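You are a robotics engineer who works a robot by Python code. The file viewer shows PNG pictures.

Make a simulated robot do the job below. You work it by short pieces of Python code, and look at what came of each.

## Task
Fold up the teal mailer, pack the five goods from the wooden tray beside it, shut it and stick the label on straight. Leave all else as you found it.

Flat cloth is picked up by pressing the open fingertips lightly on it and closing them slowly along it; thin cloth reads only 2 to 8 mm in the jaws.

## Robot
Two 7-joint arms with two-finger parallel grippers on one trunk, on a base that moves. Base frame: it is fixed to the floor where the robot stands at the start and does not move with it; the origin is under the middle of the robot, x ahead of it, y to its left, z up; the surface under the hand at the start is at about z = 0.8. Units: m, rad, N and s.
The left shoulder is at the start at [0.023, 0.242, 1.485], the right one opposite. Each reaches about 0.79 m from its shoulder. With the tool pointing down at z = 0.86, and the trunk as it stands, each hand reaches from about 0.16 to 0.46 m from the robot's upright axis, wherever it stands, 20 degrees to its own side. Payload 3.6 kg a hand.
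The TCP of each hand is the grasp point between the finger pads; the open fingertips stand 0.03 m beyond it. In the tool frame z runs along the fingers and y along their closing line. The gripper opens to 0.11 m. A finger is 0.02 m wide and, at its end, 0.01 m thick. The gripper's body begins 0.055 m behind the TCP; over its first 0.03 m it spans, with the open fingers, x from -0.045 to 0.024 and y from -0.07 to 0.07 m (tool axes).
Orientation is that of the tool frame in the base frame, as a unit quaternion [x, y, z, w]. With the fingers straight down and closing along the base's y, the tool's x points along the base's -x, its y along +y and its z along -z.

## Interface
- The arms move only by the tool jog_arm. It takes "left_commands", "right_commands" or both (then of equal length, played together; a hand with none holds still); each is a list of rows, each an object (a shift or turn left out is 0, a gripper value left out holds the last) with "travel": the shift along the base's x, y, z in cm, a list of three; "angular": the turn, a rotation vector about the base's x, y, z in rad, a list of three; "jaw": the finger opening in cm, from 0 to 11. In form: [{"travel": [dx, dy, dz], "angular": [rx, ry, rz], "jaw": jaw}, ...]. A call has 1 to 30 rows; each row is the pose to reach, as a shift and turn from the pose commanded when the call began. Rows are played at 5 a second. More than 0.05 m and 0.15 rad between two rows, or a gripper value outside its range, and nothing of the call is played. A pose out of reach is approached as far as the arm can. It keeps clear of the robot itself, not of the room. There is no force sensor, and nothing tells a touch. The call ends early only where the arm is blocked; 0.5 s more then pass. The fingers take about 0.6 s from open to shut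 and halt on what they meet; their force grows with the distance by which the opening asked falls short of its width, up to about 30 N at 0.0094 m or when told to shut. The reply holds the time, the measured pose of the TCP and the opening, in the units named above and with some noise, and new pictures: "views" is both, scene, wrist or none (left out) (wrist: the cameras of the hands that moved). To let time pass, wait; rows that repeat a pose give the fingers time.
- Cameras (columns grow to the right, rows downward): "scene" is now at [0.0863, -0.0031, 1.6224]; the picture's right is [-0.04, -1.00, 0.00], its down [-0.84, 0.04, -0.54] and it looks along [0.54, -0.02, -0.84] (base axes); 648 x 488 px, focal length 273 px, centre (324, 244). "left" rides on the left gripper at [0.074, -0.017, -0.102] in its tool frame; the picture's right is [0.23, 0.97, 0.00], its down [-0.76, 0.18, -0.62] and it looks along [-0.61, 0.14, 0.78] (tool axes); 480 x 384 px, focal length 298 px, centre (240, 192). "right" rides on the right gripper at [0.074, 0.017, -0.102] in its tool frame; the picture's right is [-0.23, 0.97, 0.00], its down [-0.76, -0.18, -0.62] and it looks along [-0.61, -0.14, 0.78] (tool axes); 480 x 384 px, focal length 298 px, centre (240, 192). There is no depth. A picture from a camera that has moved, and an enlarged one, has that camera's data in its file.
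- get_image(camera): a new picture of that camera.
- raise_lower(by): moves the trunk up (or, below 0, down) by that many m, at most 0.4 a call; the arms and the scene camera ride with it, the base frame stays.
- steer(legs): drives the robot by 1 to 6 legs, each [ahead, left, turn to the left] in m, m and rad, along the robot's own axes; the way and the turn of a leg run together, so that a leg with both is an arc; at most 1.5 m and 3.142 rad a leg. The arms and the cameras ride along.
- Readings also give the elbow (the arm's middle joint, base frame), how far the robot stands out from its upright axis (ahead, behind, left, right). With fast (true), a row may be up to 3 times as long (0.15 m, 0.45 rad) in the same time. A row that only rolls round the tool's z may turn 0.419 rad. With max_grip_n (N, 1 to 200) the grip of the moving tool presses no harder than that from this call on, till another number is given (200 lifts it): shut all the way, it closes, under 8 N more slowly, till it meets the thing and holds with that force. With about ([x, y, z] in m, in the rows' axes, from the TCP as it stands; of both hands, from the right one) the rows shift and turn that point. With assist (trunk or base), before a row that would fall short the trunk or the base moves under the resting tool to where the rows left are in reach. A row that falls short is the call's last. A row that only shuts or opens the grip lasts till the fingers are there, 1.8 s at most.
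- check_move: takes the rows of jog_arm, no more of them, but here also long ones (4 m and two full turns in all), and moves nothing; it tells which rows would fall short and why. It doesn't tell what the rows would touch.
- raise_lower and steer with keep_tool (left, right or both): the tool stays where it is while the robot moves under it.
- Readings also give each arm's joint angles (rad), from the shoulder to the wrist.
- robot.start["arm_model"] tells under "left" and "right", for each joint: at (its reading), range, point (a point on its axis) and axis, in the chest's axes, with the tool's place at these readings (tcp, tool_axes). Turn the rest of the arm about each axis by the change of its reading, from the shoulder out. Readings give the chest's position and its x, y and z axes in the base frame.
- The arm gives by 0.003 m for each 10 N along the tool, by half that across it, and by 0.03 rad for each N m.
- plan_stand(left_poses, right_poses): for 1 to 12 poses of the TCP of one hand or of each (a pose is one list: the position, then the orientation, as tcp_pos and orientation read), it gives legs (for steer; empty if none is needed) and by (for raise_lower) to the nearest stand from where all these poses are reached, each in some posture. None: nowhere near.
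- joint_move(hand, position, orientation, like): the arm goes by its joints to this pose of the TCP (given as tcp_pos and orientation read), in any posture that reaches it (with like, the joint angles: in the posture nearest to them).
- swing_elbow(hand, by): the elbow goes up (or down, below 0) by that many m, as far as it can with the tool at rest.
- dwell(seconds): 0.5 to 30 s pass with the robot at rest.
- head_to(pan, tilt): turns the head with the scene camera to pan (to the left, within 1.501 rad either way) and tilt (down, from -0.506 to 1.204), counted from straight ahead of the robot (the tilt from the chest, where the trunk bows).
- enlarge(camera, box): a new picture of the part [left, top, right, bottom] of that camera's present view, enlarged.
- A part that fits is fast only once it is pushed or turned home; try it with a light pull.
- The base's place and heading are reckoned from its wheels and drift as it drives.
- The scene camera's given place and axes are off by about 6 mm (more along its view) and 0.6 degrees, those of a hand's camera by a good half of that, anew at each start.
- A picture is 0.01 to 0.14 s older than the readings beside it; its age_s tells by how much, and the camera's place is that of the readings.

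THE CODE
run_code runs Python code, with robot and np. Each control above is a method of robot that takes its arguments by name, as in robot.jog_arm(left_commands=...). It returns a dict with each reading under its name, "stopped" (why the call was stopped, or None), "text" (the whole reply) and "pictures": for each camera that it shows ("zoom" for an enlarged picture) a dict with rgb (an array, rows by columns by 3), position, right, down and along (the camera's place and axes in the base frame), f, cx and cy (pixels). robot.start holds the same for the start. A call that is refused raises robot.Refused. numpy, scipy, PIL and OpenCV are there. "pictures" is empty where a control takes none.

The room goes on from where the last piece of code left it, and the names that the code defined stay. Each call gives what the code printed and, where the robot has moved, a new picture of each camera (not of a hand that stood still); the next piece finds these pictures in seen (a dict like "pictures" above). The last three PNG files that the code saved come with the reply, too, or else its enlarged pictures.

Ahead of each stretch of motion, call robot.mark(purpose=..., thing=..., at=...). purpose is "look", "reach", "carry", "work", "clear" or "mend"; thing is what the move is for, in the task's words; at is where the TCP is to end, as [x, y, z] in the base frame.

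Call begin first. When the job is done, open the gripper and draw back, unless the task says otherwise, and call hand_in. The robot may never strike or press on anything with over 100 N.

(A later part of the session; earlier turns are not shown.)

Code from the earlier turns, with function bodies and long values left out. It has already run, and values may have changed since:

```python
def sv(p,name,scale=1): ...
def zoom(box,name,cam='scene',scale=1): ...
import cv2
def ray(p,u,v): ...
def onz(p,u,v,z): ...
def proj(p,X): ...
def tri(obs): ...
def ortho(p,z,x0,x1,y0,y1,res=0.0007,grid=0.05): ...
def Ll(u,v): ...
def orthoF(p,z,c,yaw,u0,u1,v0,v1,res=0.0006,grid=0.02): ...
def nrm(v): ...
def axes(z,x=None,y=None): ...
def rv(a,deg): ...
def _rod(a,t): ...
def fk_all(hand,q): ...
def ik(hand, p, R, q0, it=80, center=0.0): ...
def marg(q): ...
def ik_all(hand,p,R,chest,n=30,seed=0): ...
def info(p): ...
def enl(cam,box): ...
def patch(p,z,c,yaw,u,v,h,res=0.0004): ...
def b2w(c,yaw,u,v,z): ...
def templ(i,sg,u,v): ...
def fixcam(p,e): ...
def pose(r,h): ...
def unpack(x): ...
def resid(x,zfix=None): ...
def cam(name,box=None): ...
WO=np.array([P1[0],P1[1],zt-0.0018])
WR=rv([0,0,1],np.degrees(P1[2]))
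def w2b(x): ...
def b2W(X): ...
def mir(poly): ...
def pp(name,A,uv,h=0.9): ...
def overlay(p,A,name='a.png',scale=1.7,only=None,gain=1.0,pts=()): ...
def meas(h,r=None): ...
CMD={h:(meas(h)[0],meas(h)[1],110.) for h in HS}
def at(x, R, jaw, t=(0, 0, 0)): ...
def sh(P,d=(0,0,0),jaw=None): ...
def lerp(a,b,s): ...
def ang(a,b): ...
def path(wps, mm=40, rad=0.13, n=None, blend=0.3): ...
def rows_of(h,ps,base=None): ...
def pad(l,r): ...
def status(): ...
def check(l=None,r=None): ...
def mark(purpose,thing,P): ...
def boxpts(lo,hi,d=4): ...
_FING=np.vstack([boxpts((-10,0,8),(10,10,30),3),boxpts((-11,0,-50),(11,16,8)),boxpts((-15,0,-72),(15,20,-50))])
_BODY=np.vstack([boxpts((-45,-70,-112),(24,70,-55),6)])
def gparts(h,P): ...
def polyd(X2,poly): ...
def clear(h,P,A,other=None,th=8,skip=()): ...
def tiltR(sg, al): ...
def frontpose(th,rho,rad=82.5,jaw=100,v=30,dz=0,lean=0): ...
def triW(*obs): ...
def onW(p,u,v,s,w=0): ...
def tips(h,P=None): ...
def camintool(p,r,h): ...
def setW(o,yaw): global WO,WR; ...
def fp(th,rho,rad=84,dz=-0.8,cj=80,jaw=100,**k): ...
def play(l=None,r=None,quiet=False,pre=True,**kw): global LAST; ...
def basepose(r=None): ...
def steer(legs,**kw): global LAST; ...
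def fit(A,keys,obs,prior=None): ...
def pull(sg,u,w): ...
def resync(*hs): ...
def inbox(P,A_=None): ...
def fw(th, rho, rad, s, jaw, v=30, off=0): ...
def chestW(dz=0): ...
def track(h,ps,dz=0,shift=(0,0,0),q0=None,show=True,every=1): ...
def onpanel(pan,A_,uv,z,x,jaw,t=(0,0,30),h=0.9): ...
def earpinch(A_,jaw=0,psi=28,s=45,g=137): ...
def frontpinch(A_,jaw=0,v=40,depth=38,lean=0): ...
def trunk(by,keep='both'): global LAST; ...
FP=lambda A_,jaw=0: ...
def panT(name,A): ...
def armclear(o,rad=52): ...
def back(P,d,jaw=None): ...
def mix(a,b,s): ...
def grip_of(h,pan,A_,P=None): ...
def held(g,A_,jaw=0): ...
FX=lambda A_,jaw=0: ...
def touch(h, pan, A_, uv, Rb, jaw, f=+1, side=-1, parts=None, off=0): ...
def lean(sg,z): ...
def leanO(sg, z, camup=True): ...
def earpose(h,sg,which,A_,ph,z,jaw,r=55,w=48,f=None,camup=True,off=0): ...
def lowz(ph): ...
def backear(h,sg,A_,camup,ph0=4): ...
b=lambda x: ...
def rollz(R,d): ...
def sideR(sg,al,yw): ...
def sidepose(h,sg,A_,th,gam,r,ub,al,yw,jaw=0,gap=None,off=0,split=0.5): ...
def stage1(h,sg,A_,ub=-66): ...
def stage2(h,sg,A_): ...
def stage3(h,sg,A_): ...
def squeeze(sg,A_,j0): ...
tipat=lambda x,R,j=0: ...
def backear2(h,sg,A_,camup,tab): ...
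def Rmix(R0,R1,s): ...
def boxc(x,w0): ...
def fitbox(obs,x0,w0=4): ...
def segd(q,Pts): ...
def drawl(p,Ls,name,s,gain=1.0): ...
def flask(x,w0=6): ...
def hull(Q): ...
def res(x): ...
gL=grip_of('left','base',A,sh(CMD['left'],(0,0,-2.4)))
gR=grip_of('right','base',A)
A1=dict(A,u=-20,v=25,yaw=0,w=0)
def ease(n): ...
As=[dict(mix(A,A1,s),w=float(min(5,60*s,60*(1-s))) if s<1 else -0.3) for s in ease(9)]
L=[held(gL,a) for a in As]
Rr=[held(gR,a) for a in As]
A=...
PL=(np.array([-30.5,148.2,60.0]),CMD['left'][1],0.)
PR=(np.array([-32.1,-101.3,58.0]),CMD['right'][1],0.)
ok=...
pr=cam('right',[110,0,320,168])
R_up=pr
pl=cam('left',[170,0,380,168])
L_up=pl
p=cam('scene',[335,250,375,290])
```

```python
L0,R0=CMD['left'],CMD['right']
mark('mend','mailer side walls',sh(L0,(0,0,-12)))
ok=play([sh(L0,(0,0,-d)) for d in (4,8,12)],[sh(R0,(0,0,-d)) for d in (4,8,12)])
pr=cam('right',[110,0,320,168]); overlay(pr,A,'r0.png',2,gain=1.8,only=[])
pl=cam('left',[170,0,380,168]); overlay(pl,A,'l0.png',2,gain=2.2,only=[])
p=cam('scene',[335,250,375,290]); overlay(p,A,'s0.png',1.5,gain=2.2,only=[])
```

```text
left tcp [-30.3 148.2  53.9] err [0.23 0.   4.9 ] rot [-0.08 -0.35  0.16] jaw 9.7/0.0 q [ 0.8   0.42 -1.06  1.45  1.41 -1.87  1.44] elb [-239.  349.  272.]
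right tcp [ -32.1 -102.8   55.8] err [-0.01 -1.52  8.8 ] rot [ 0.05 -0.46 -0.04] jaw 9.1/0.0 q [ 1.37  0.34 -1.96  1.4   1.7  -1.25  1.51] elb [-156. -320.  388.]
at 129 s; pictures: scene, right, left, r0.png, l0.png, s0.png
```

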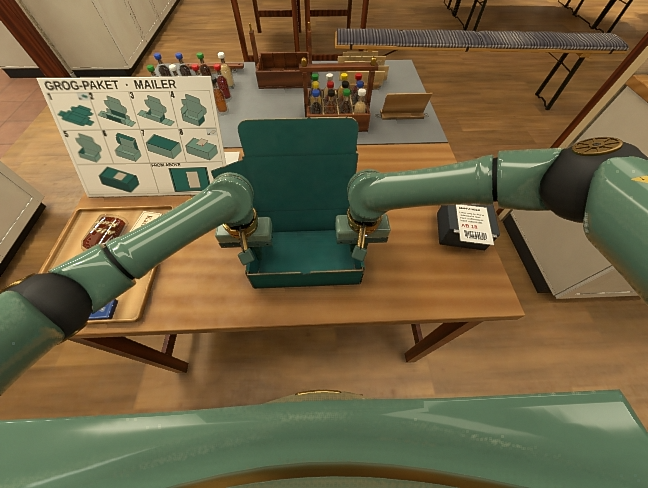

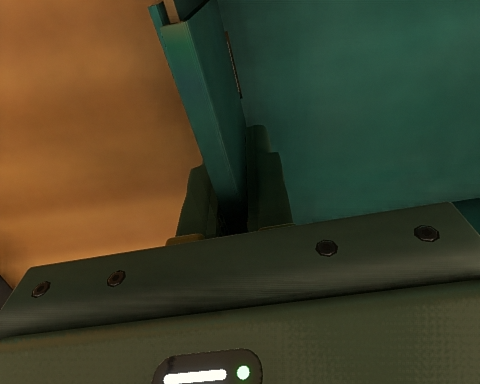

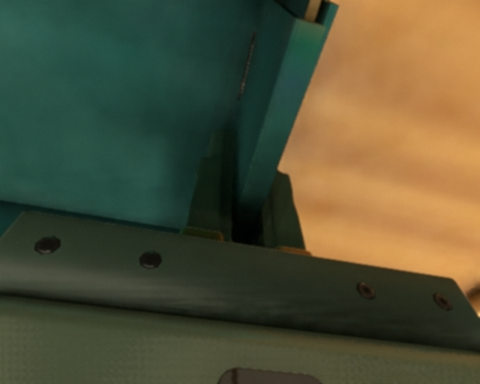

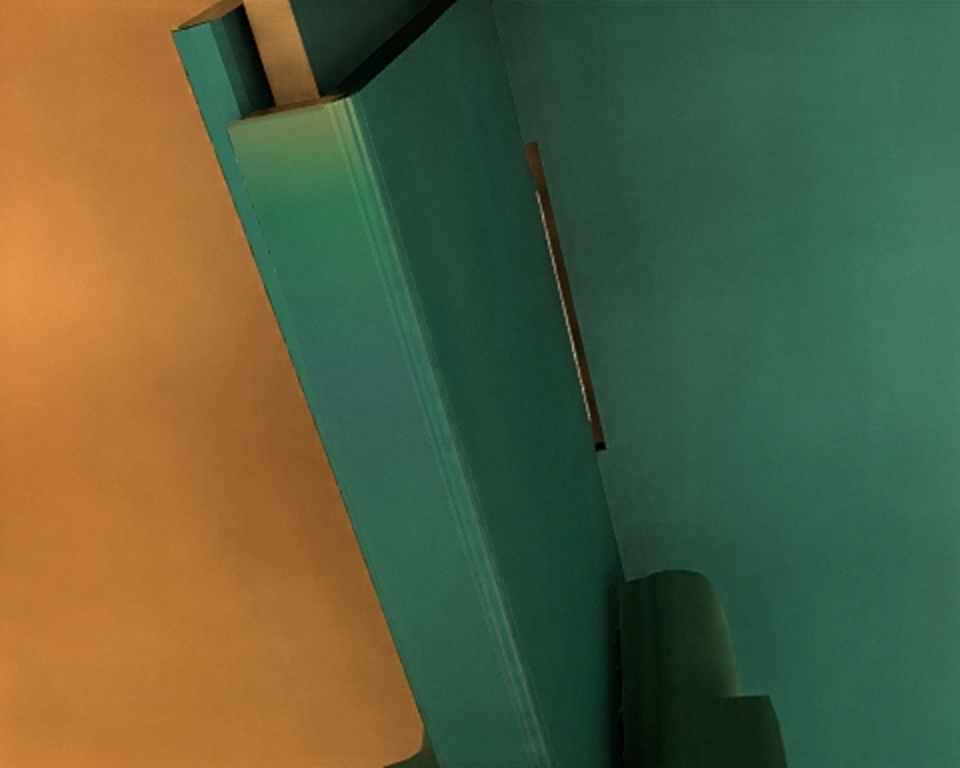

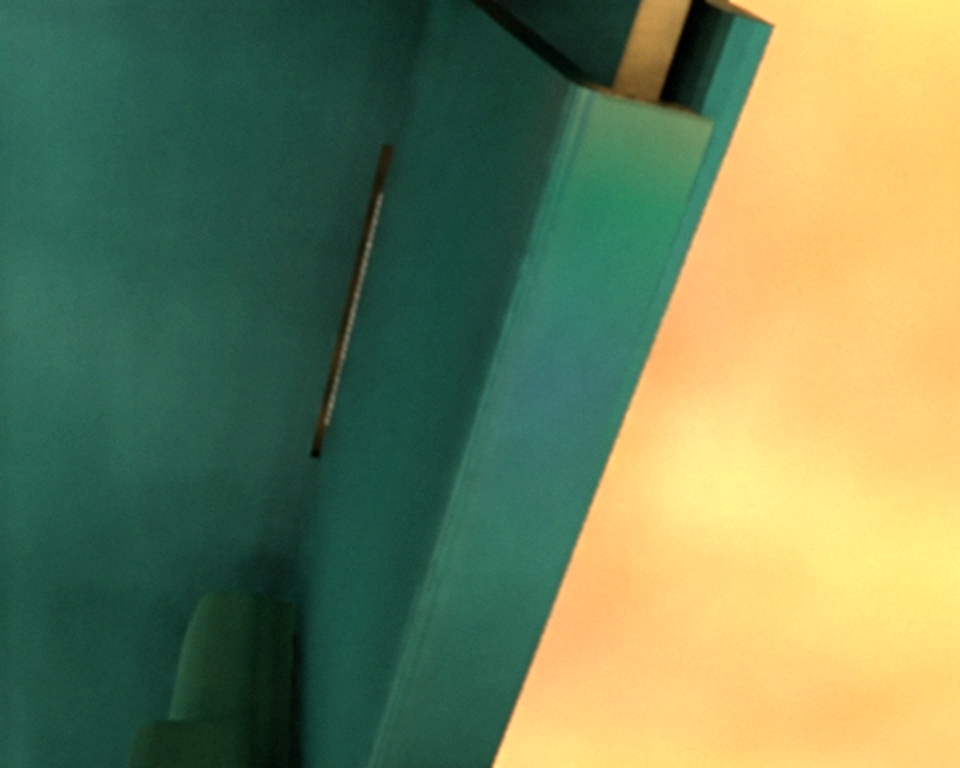

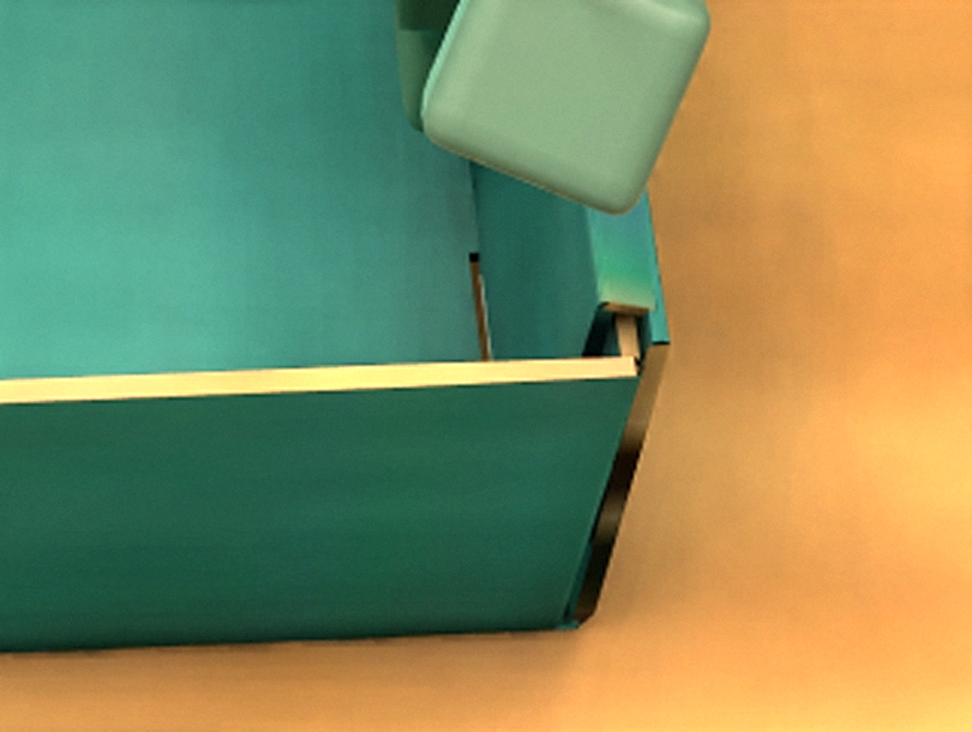

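```python
def spine(p,S,o,i,w0=85.3):
    # o: outer corner px, i: inner corner px (scale 2) of the strip's near end
    Po=onW(p,o[0],o[1],2,w0)
    for dw in (0,1,2,3):
        Pi=onW(p,i[0],i[1],2,w0+dw);print(S,dw,Po,(Pi-Po).round(1),np.linalg.norm(Pi-Po).round(1))
spine(R_up,'R before',(243,93),(333,71));spine(pr,'R now',(230,124),(328,103))
spine(L_up,'L before',(684,104),(574,76));spine(pl,'L now',(711,121),(591,90))
ps=cam('scene',[350,262,368,276]); overlay(ps,A,'s0.png',1.3,gain=2.2,only=[])
ps2=cam('scene',[243,266,261,280]); overlay(ps2,A,'s1.png',1.3,gain=2.2,only=[])
ps3=cam('right',[205,15,265,110]); overlay(ps3,A,'r1.png',2,gain=2.5,only=[])
```

```text
R before 0 [ -99.8 -104.1   85.3] [0.1 4.8 0. ] 4.8
R before 1 [ -99.8 -104.1   85.3] [0. 5. 1.] 5.1
R before 2 [ -99.8 -104.1   85.3] [-0.1  5.2  2. ] 5.6
R before 3 [ -99.8 -104.1   85.3] [-0.2  5.4  3. ] 6.2
R now 0 [-100.6 -105.2   85.3] [0.2 4.9 0. ] 4.9
R now 1 [-100.6 -105.2   85.3] [0.1 5.1 1. ] 5.2
R now 2 [-100.6 -105.2   85.3] [-0.1  5.3  2. ] 5.7
R now 3 [-100.6 -105.2   85.3] [-0.2  5.5  3. ] 6.3
L before 0 [-102.9  150.5   85.3] [ 0.1 -5.8  0. ] 5.8
L before 1 [-102.9  150.5   85.3] [ 0.  -5.9  1. ] 6.0
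L before 2 [-102.9  150.5   85.3] [-0.1 -6.1  2. ] 6.4
L before 3 [-102.9  150.5   85.3] [-0.2 -6.3  3. ] 7.0
L now 0 [-103.3  149.5   85.3] [ 0.1 -5.9  0. ] 5.9
L now 1 [-103.3  149.5   85.3] [ 0.  -6.1  1. ] 6.2
L now 2 [-103.3  149.5   85.3] [-0.1 -6.3  2. ] 6.6
L now 3 [-103.3  149.5   85.3] [-0.2 -6.5  3. ] 7.2
at 129 s; pictures: s0.png, s1.png, r1.png
```

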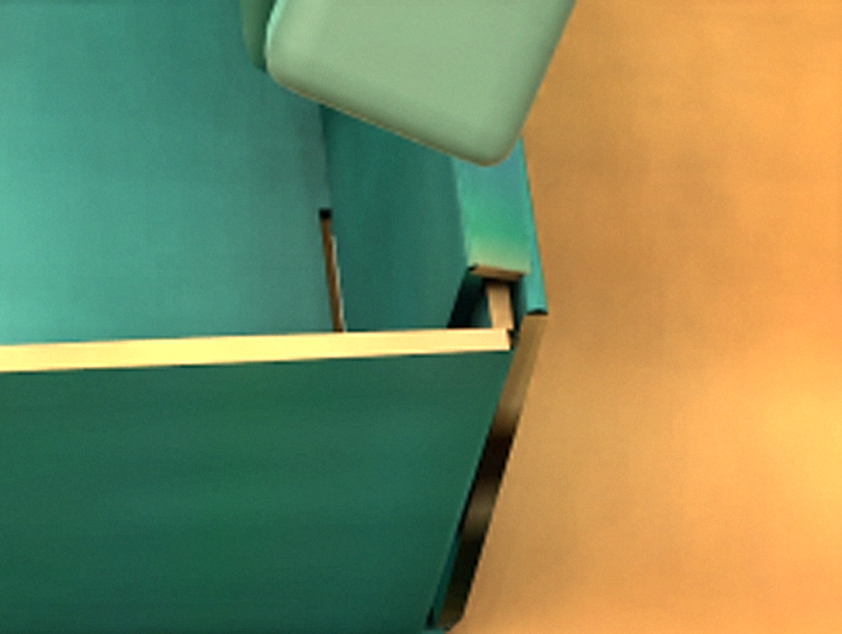

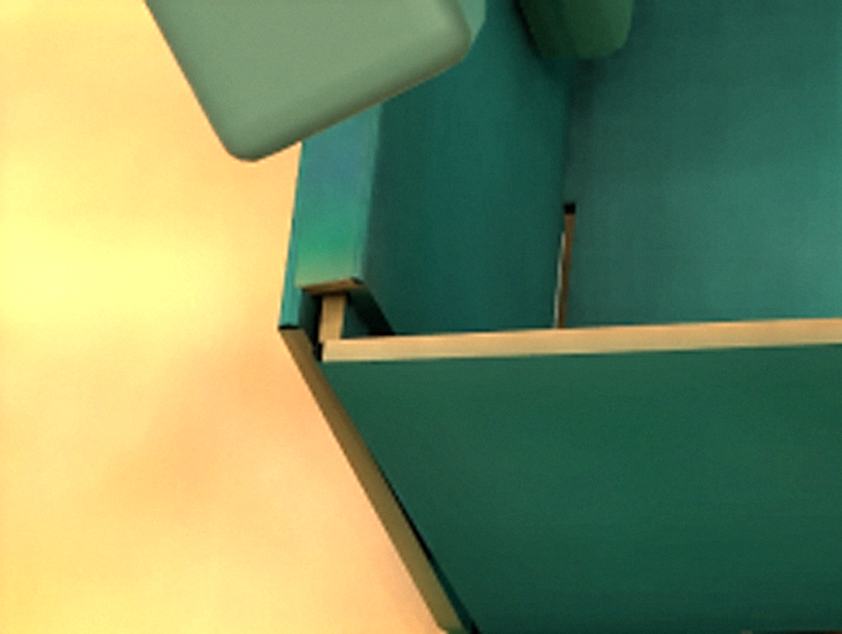

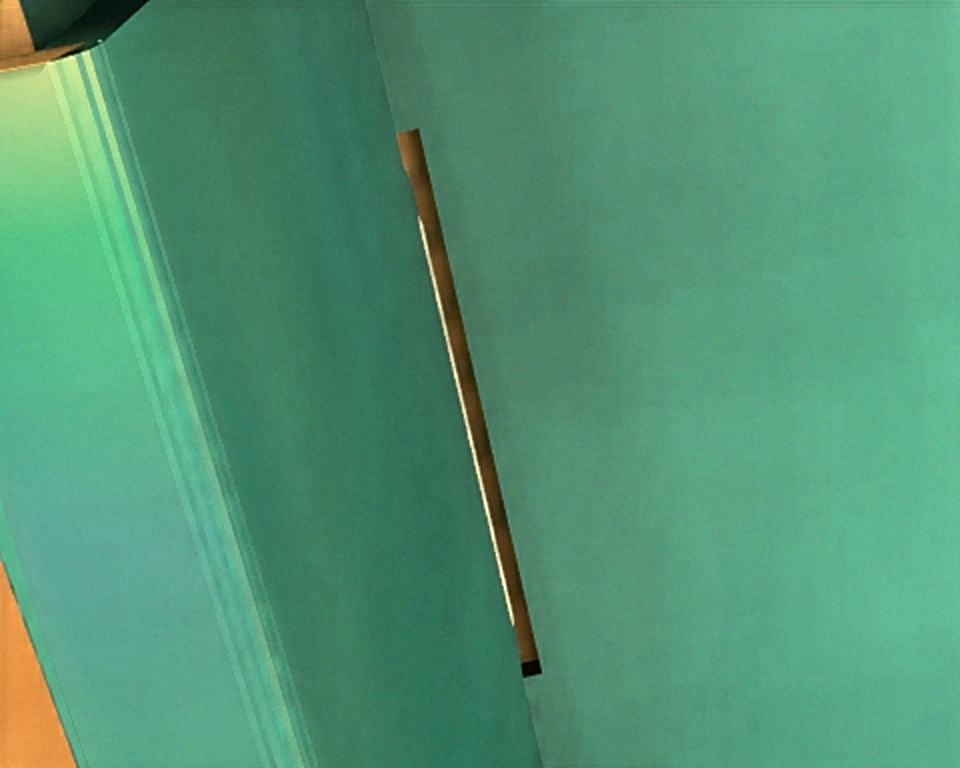

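```python
print(b2W(ps3['position']).round(1))
s1=onW(ps3,419,128,2,2.6);s2=onW(ps3,542,674,2,2.6);print('slot',s1,s2)
for w in (0,1,2,3,4,5):
    a_=onW(ps3,421,217,2,w);b_=onW(ps3,514,625,2,w);print(w,a_,b_,(a_[0]-s1[0]).round(1),(s2[0]-b_[0]).round(1))
ps4=cam('left',[218,18,278,112]); overlay(ps4,A,'l1.png',2,gain=3.0,only=[])
ps5=cam('scene',[340,255,365,275]); overlay(ps5,A,'s1.png',1.6,gain=2.5,only=[])
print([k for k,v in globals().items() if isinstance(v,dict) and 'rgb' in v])
```

```text
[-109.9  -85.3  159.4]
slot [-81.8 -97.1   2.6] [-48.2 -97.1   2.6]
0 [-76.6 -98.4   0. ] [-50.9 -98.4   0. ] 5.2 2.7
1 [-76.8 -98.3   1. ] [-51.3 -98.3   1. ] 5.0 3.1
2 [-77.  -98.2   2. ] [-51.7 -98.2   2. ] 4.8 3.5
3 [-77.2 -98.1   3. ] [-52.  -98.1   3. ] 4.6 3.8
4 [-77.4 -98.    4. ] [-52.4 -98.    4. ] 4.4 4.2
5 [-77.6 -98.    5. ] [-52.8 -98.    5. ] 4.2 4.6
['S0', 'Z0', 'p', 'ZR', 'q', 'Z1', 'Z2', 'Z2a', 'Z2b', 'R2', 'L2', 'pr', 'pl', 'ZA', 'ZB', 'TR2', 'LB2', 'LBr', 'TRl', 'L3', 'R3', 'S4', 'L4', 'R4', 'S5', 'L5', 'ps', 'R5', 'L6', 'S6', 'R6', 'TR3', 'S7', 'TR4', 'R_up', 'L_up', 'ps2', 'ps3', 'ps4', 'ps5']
at 129 s; pictures: l1.png, s1.png
```

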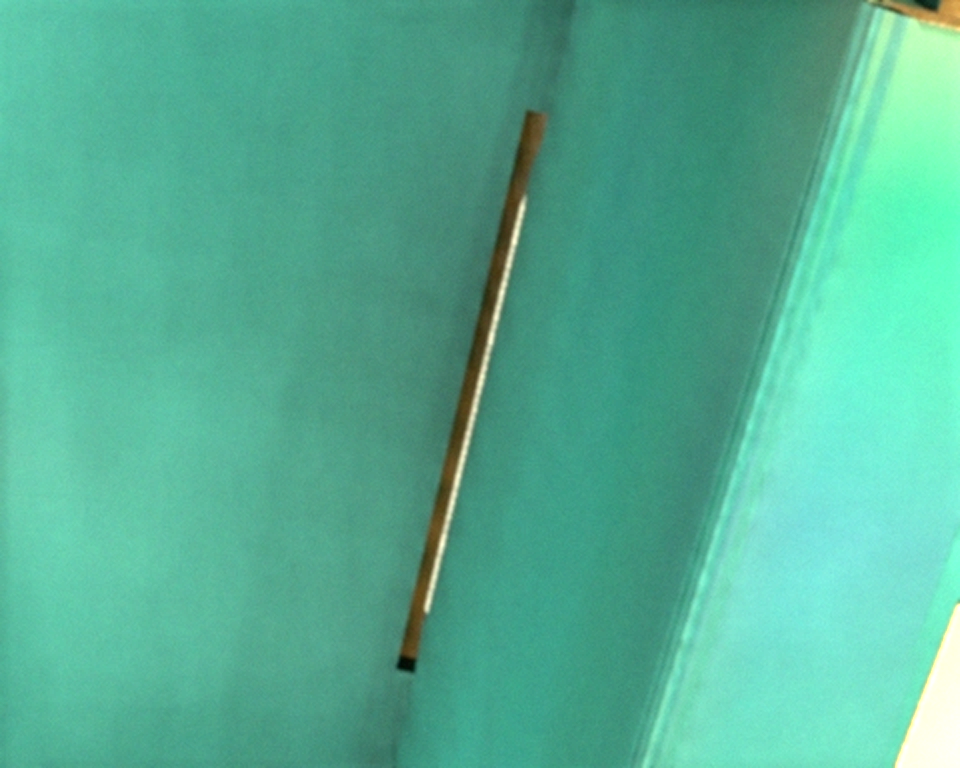

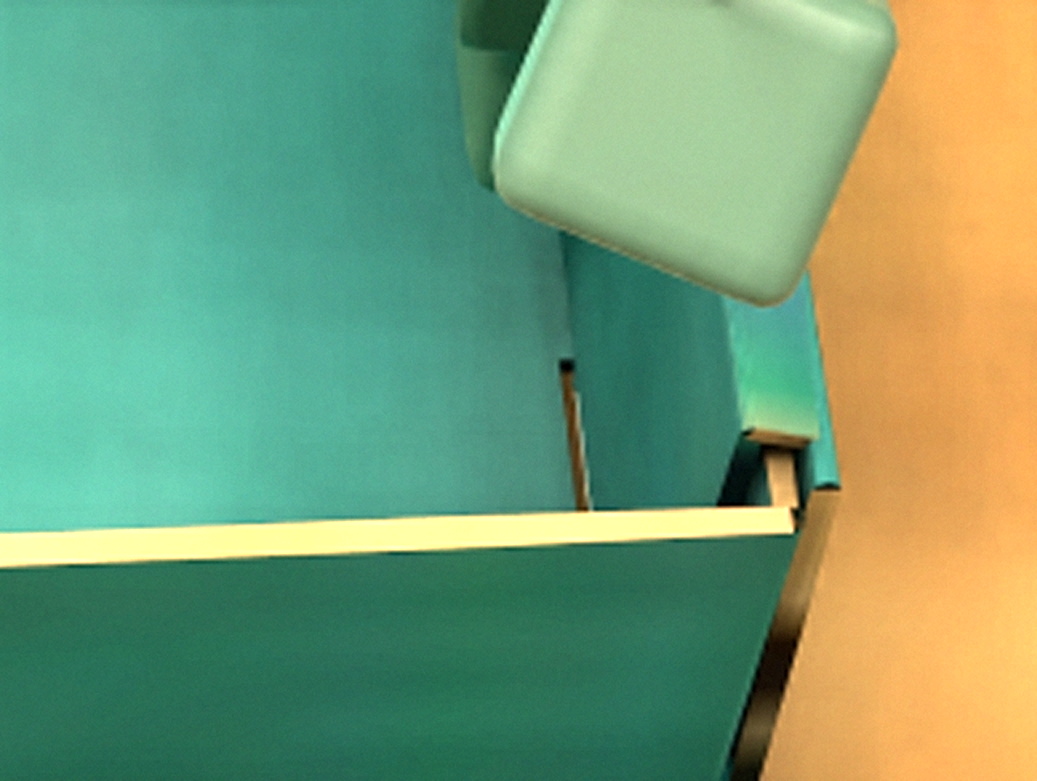

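```python
def depth(p,sn,sf,bn,bf,s=2):
    s1=onW(p,*sn,s,2.6);s2=onW(p,*sf,s,2.6);out=[]
    for w in (0.,5.):
        a_=b2W(onz(p,bn[0]/s,bn[1]/s,WO[2]+w/1e3));b_=b2W(onz(p,bf[0]/s,bf[1]/s,WO[2]+w/1e3));out.append((a_[0]-s1[0])-(s2[0]-b_[0]))
    return round(5*out[0]/(out[0]-out[1]),1),(s2-s1)
print('L now',depth(ps4,(527,111),(397,669),(525,197),(427,611)))
print('L now',depth(pl,(380,145),(311,457),(380,195),(326,424)),'before',depth(L_up,(378,141),(309,443),(377,188),(324,412)))
print('R now',depth(pr,(537,141),(606,449),(537,191),(590,420)),'before',depth(R_up,(537,132),(606,435),(538,182),(590,407)))
ps6=cam('scene',[250,255,275,275]); overlay(ps6,A,'s1.png',1.6,gain=2.5,only=[])
```

```text
L now (np.float64(2.8), array([33.5,  0.1,  0. ]))
L now (np.float64(3.1), array([33.4,  0.5,  0. ])) before (np.float64(3.1), array([33.2,  0.2,  0. ]))
R now (np.float64(3.9), array([33.5,  0. ,  0. ])) before (np.float64(4.3), array([33.5,  0.1,  0. ]))
at 129 s; pictures: s1.png
```

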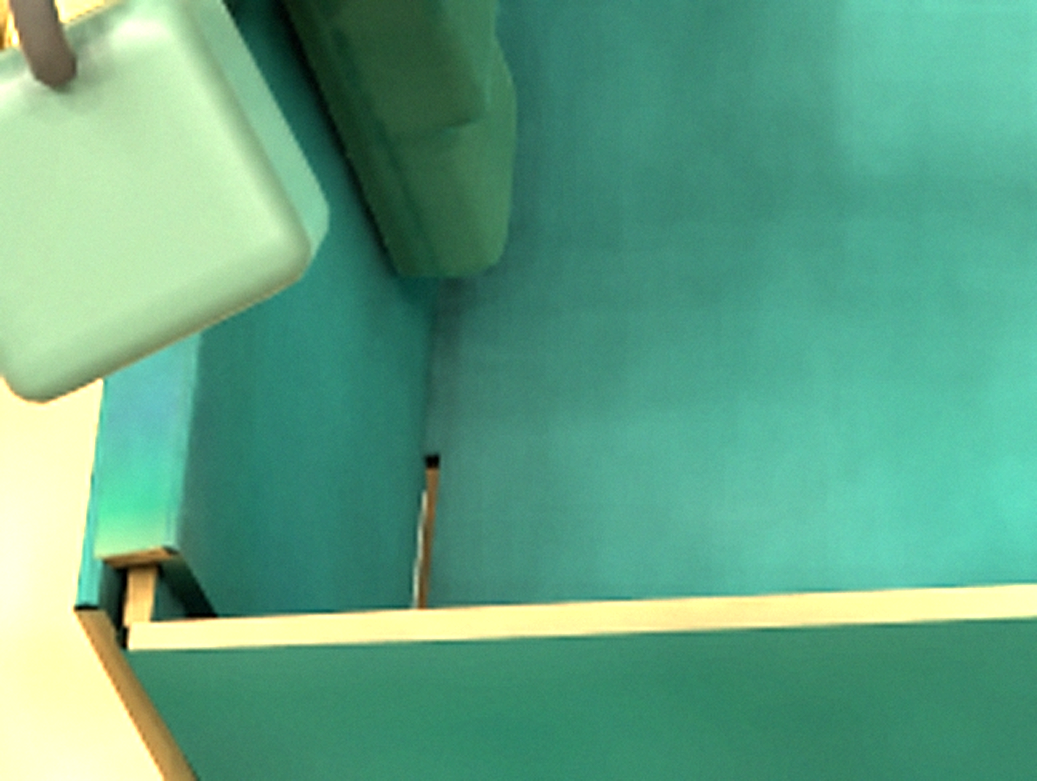

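```python
pr=cam('right');P=meas('right')
for px in ((100,258),(240,233),(400,208)):
    d=pr['right']*(px[0]-pr['cx'])/pr['f']+pr['down']*(px[1]-pr['cy'])/pr['f']+pr['along']
    o=P[1].T@(b2W(pr['position'])-P[0]);d=P[1].T@(WR.T@d)
    print([(o+d*(z-o[2])/d[2]).round(1) for z in (-55,-60)])
print(_BODY.min(0),_BODY.max(0),_FING.min(0),_FING.max(0))
A=dict(A,u=-21.5,v=22.5,yaw=0)
def palm(h,lean,wt,jaw,ut=-24):
    R=rv([0,1,0],-lean)@CMD[h][1] if not hasattr(palm,'R0') else rv([0,1,0],-lean)@palm.R0[h]
    return at((ut,{'left':148.2,'right':-101.3}[h],wt),R,jaw,(0,0,30))
palm.R0={h:CMD[h][1] for h in ('left','right')}
for h in ('left','right'):
    Pn=palm(h,21,17,15);print(h,Pn[0].round(1),Pn[1][:,2].round(2),(Pn[0]+Pn[1]@[24,0,-55]).round(1),(Pn[0]+Pn[1]@[15,0,-55]).round(1),clear(h,Pn,A,th=6))
    track(h,[palm(h,a,20,15) for a in (7,14,21)],every=3)
```

```text
[array([ 25. , -30.9, -55. ]), array([ 30.3, -25.9, -60. ])]
[array([ 26.1,   6.4, -55. ]), array([ 31.3,   7.5, -60. ])]
[array([ 26.1,  42.7, -55. ]), array([ 31.3,  40.2, -60. ])]
[ -45.  -70. -112.] [ 24.  70. -55.] [-15.   0. -72.] [15. 20. 30.]
left [-34.8 148.2  45. ] [ 0.36  0.   -0.93] [-76.9 148.2  87.8] [-68.5 148.2  91. ] {'f-|eBL': 5.9, 'f-|eFL': 5.9, 'f+|oL': 3.8, 'body|oL': 3.1, 'f+|sL': 3.8, 'f-|sL': 2.0, 'body|sL': 3.1, 'f-|iL': 2.0, 'body|iL': 3.3}
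0 e0.0 [ 0.8   0.47 -1.13  1.52  1.28 -1.73  1.44] elb [-245.  360.  273.] wr [-51. 148. 238.] d 475
2 e0.0 [ 0.71  0.55 -1.17  1.7   0.94 -1.58  1.53] elb [-271.  381.  264.] wr [-103.  148.  225.] d 440
right [ -34.8 -101.3   45. ] [ 0.36  0.   -0.93] [ -76.9 -101.4   87.8] [ -68.5 -101.4   91. ] {'f-|eBR': 5.4, 'f-|eFR': 5.4, 'f-|oR': 1.9, 'body|oR': 3.4, 'f+|sR': 3.9, 'f-|sR': 1.9, 'body|sR': 3.1, 'f+|iR': 3.9, 'body|iR': 3.1}
0 e0.0 [ 1.16  0.4  -1.67  1.46  1.43 -1.42  1.6 ] elb [-185. -337.  341.] wr [ -51. -101.  238.] d 486
2 e0.0 [ 0.92  0.46 -1.47  1.64  1.   -1.52  1.73] elb [-226. -355.  292.] wr [-103. -101.  225.] d 452
at 129 s; pictures: none, as the robot has not moved
```

```python
Lr=[palm('left',a,w,j,ut) for a,w,j,ut in ((0,23,14,-30),(7,22,14,-29),(14,21,14,-28),(21,20.5,14,-27),(21,20.5,0,-27))]
Rr=[palm('right',a,w,j,ut) for a,w,j,ut in ((0,24,14,-32),(7,23,14,-30),(14,21.5,14,-28),(21,20.5,14,-27),(21,20.5,0,-27))]
mark('mend','mailer side walls',Lr[-1])
ok=play(Lr,Rr,max_grip_n=5)
pr=cam('right'); overlay(pr,A,'r0.png',2,gain=1.8,only=[])
pl=cam('left'); overlay(pl,A,'l0.png',2,gain=2.2,only=[])
p=cam('scene',[230,200,390,320]); overlay(p,A,'s0.png',1.5,gain=1.6,only=['base','F'])
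```

```text
left tcp [-37.3 147.1  48.6] err [ 0.45 -1.07  0.09] rot [ 0.08 -0.21  0.43] jaw 9.1/0.0 q [ 0.65  0.53 -1.11  1.72  0.91 -1.61  1.52] elb [-279.  376.  258.]
right tcp [ -35.8 -102.8   49.5] err [ 1.95 -1.53  0.99] rot [-0.04 -0.34  0.09] jaw 8.9/0.0 q [ 1.36  0.4  -2.06  1.67  1.09 -1.2   2.  ] elb [-164. -337.  388.]
at 131 s; pictures: scene, right, left, r0.png, l0.png, s0.png
```

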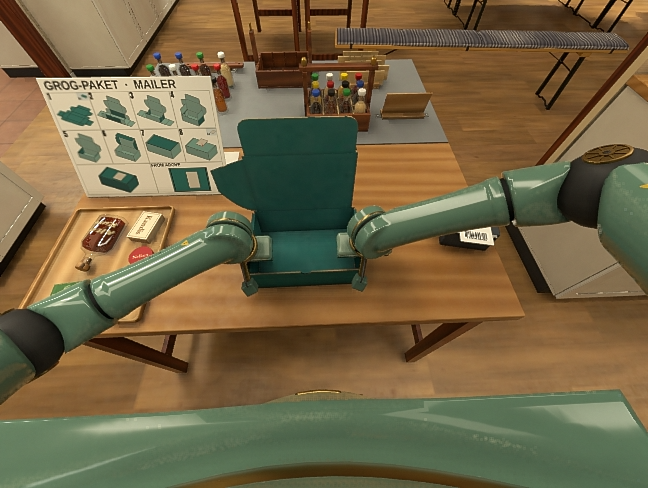

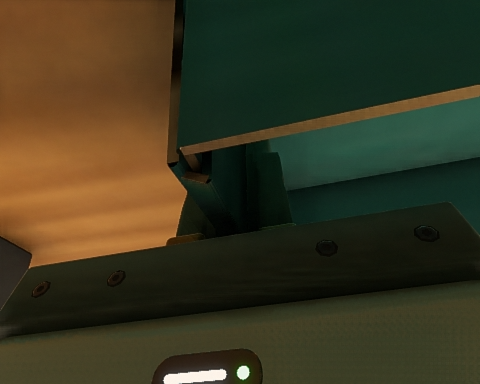

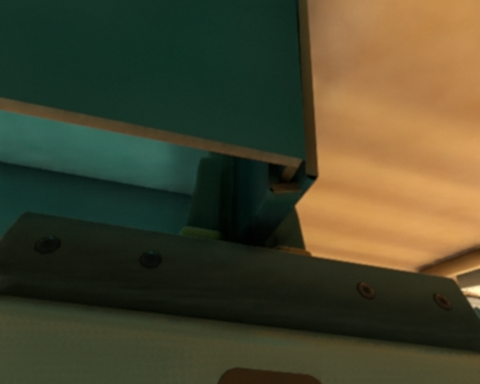

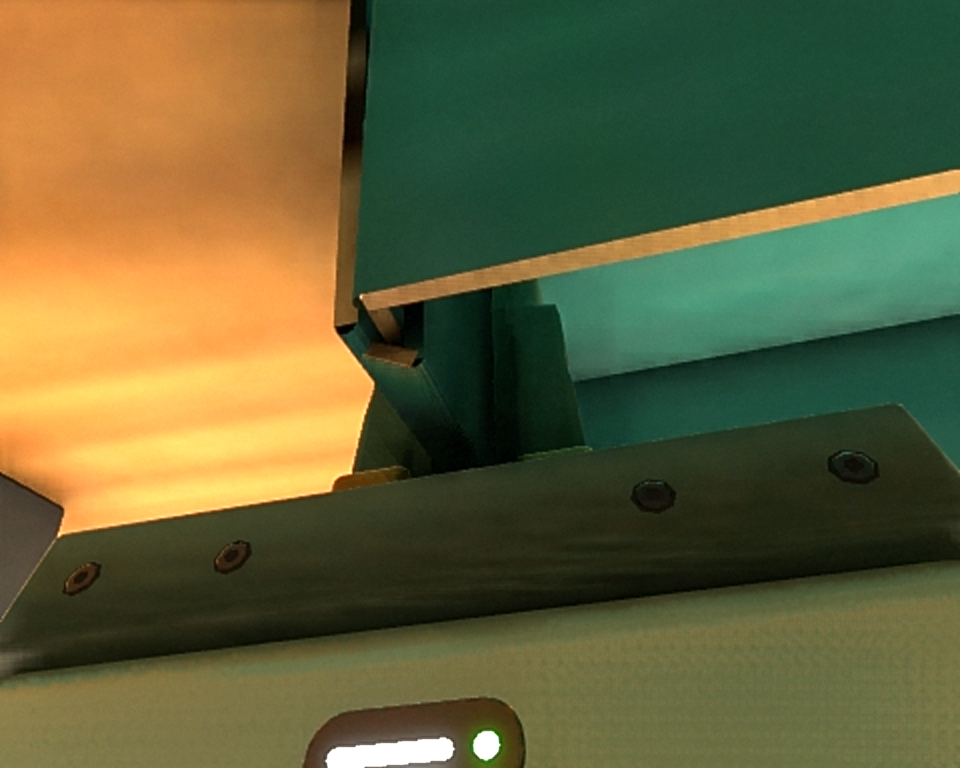

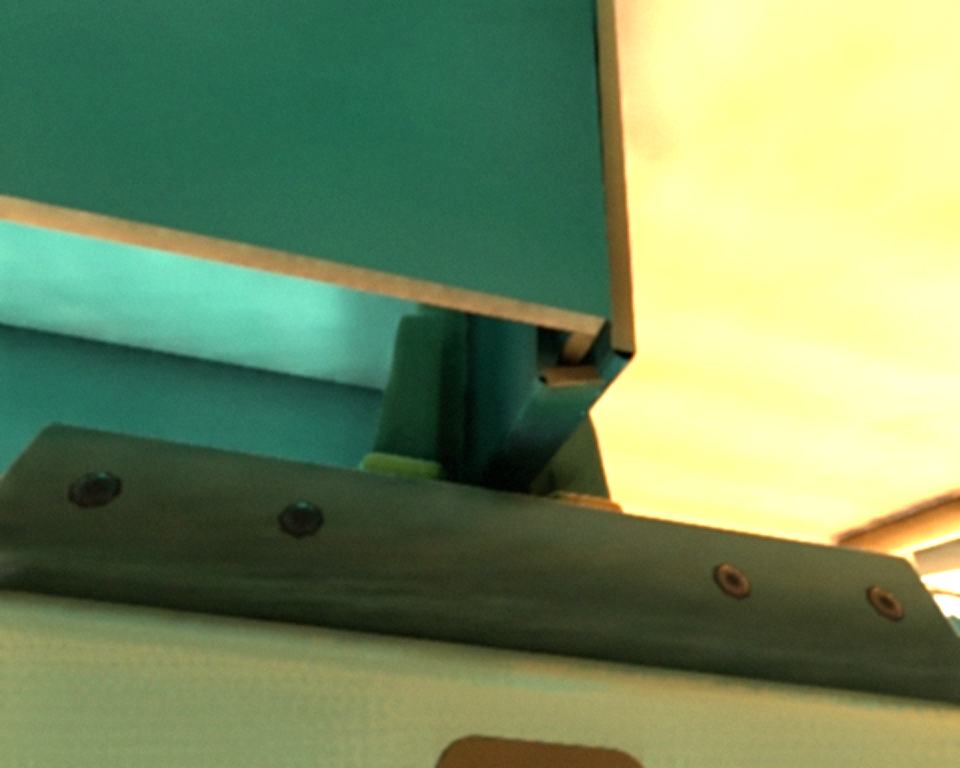

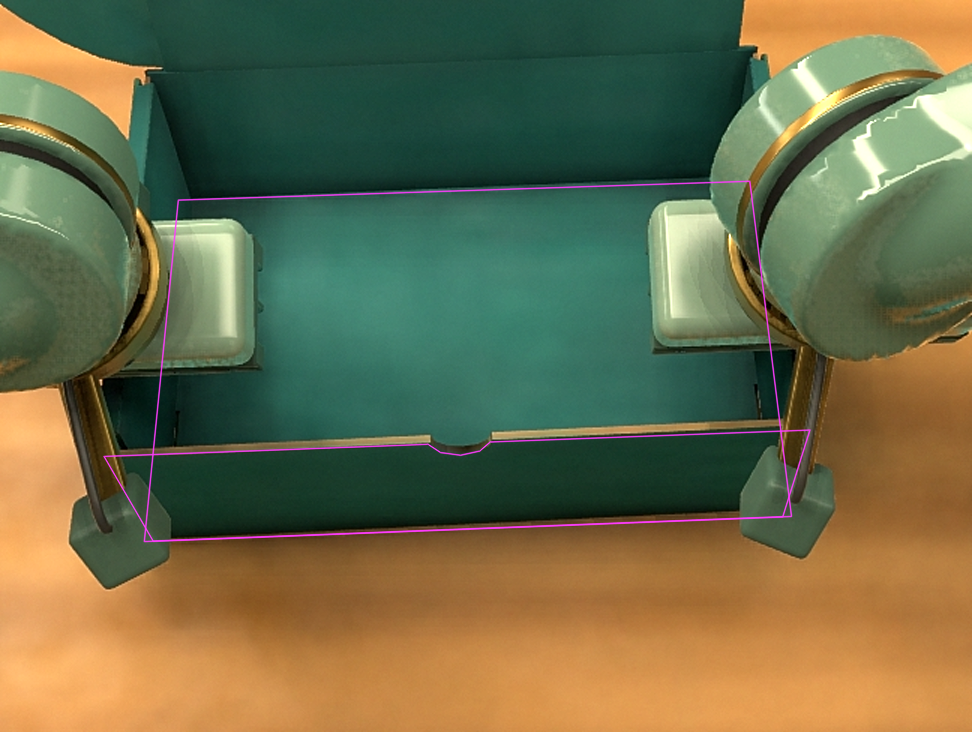

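```python
L0,R0=CMD['left'],CMD['right']
mark('mend','mailer side walls',sh(L0,(0,0,-12)))
ok=play([sh(L0,(0,0,-d)) for d in (4,8,12)],[sh(R0,(0,0,-d)) for d in (4,8,12)])
pr=cam('right',[130,110,280,230]); overlay(pr,A,'r0.png',1.6,gain=2.2,only=[])
pl=cam('left',[200,110,350,230]); overlay(pl,A,'l0.png',1.6,gain=2.5,only=[])
p=cam('scene',[240,200,380,300]); overlay(p,A,'s0.png',1.6,gain=1.8,only=[])
```

```text
left tcp [-38.5 148.4  43.4] err [-0.76  0.2   6.89] rot [0.07 0.04 0.32] jaw 9.4/0.0 q [ 0.65  0.52 -1.11  1.7   0.9  -1.6   1.51] elb [-280.  377.  255.]
right tcp [ -37.5 -101.8   45. ] err [ 0.28 -0.47  8.49] rot [-0.04 -0.34  0.09] jaw 9.0/0.0 q [ 1.35  0.39 -2.06  1.65  1.08 -1.19  1.99] elb [-163. -338.  381.]
at 132 s; pictures: scene, right, left, r0.png, l0.png, s0.png
```

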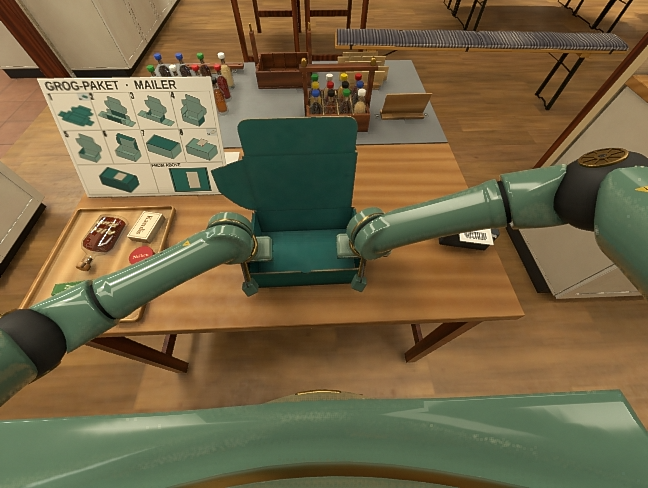

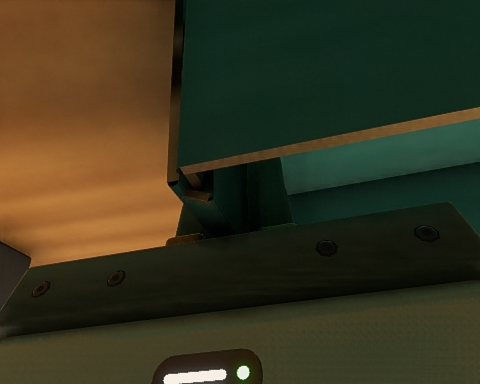

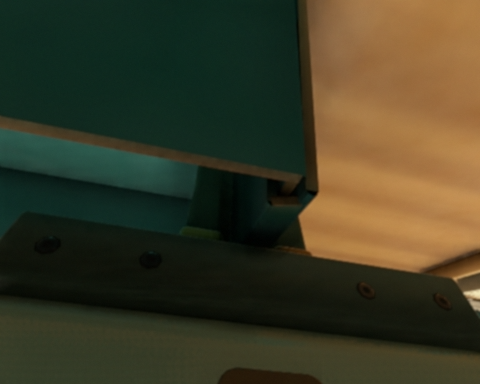

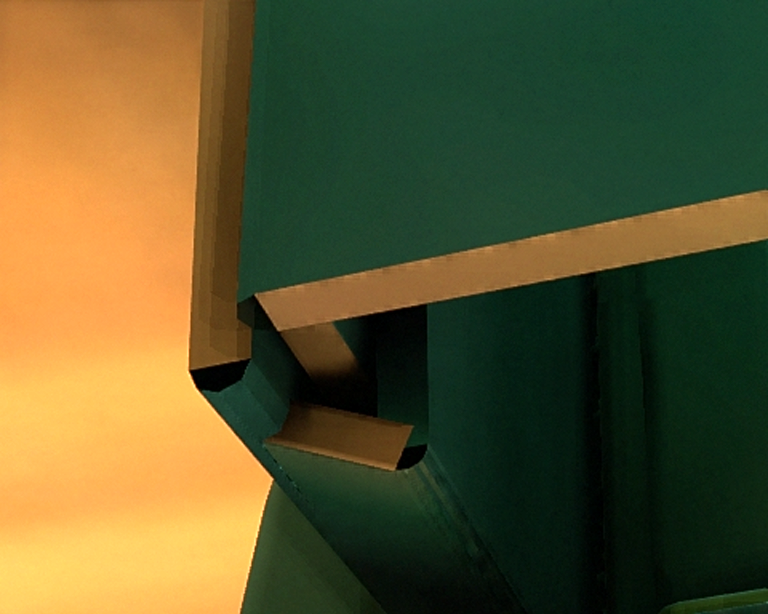

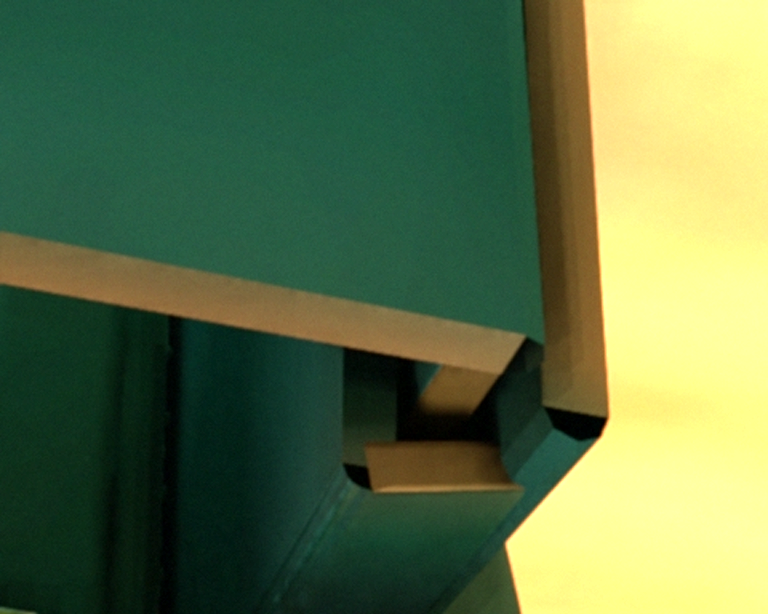

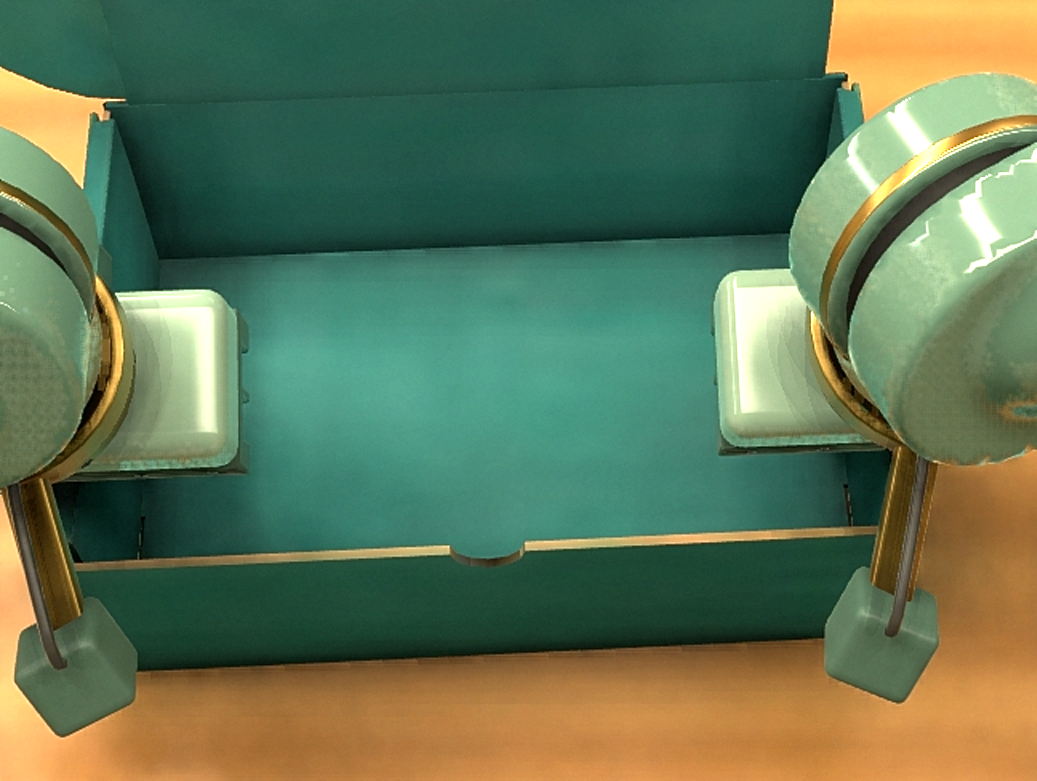

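```python
pa=cam('scene',[346,258,364,274]); overlay(pa,A,'s0.png',1.6,gain=2.6,only=[])
pb=cam('scene',[250,260,268,276]); overlay(pb,A,'s1.png',1.6,gain=2.6,only=[])
ims=[cv2.resize(globals()[n]['rgb'],(400,310)) for n in ('Z1','Z2','R2','L2','ZA','ZB','L3','R3','L4','R4','L5','R5')]
sv(np.vstack([np.hstack(ims[i:i+4]) for i in (0,4,8)]),'m.png')
```

```text
at 132 s; pictures: s0.png, s1.png, m.png
```

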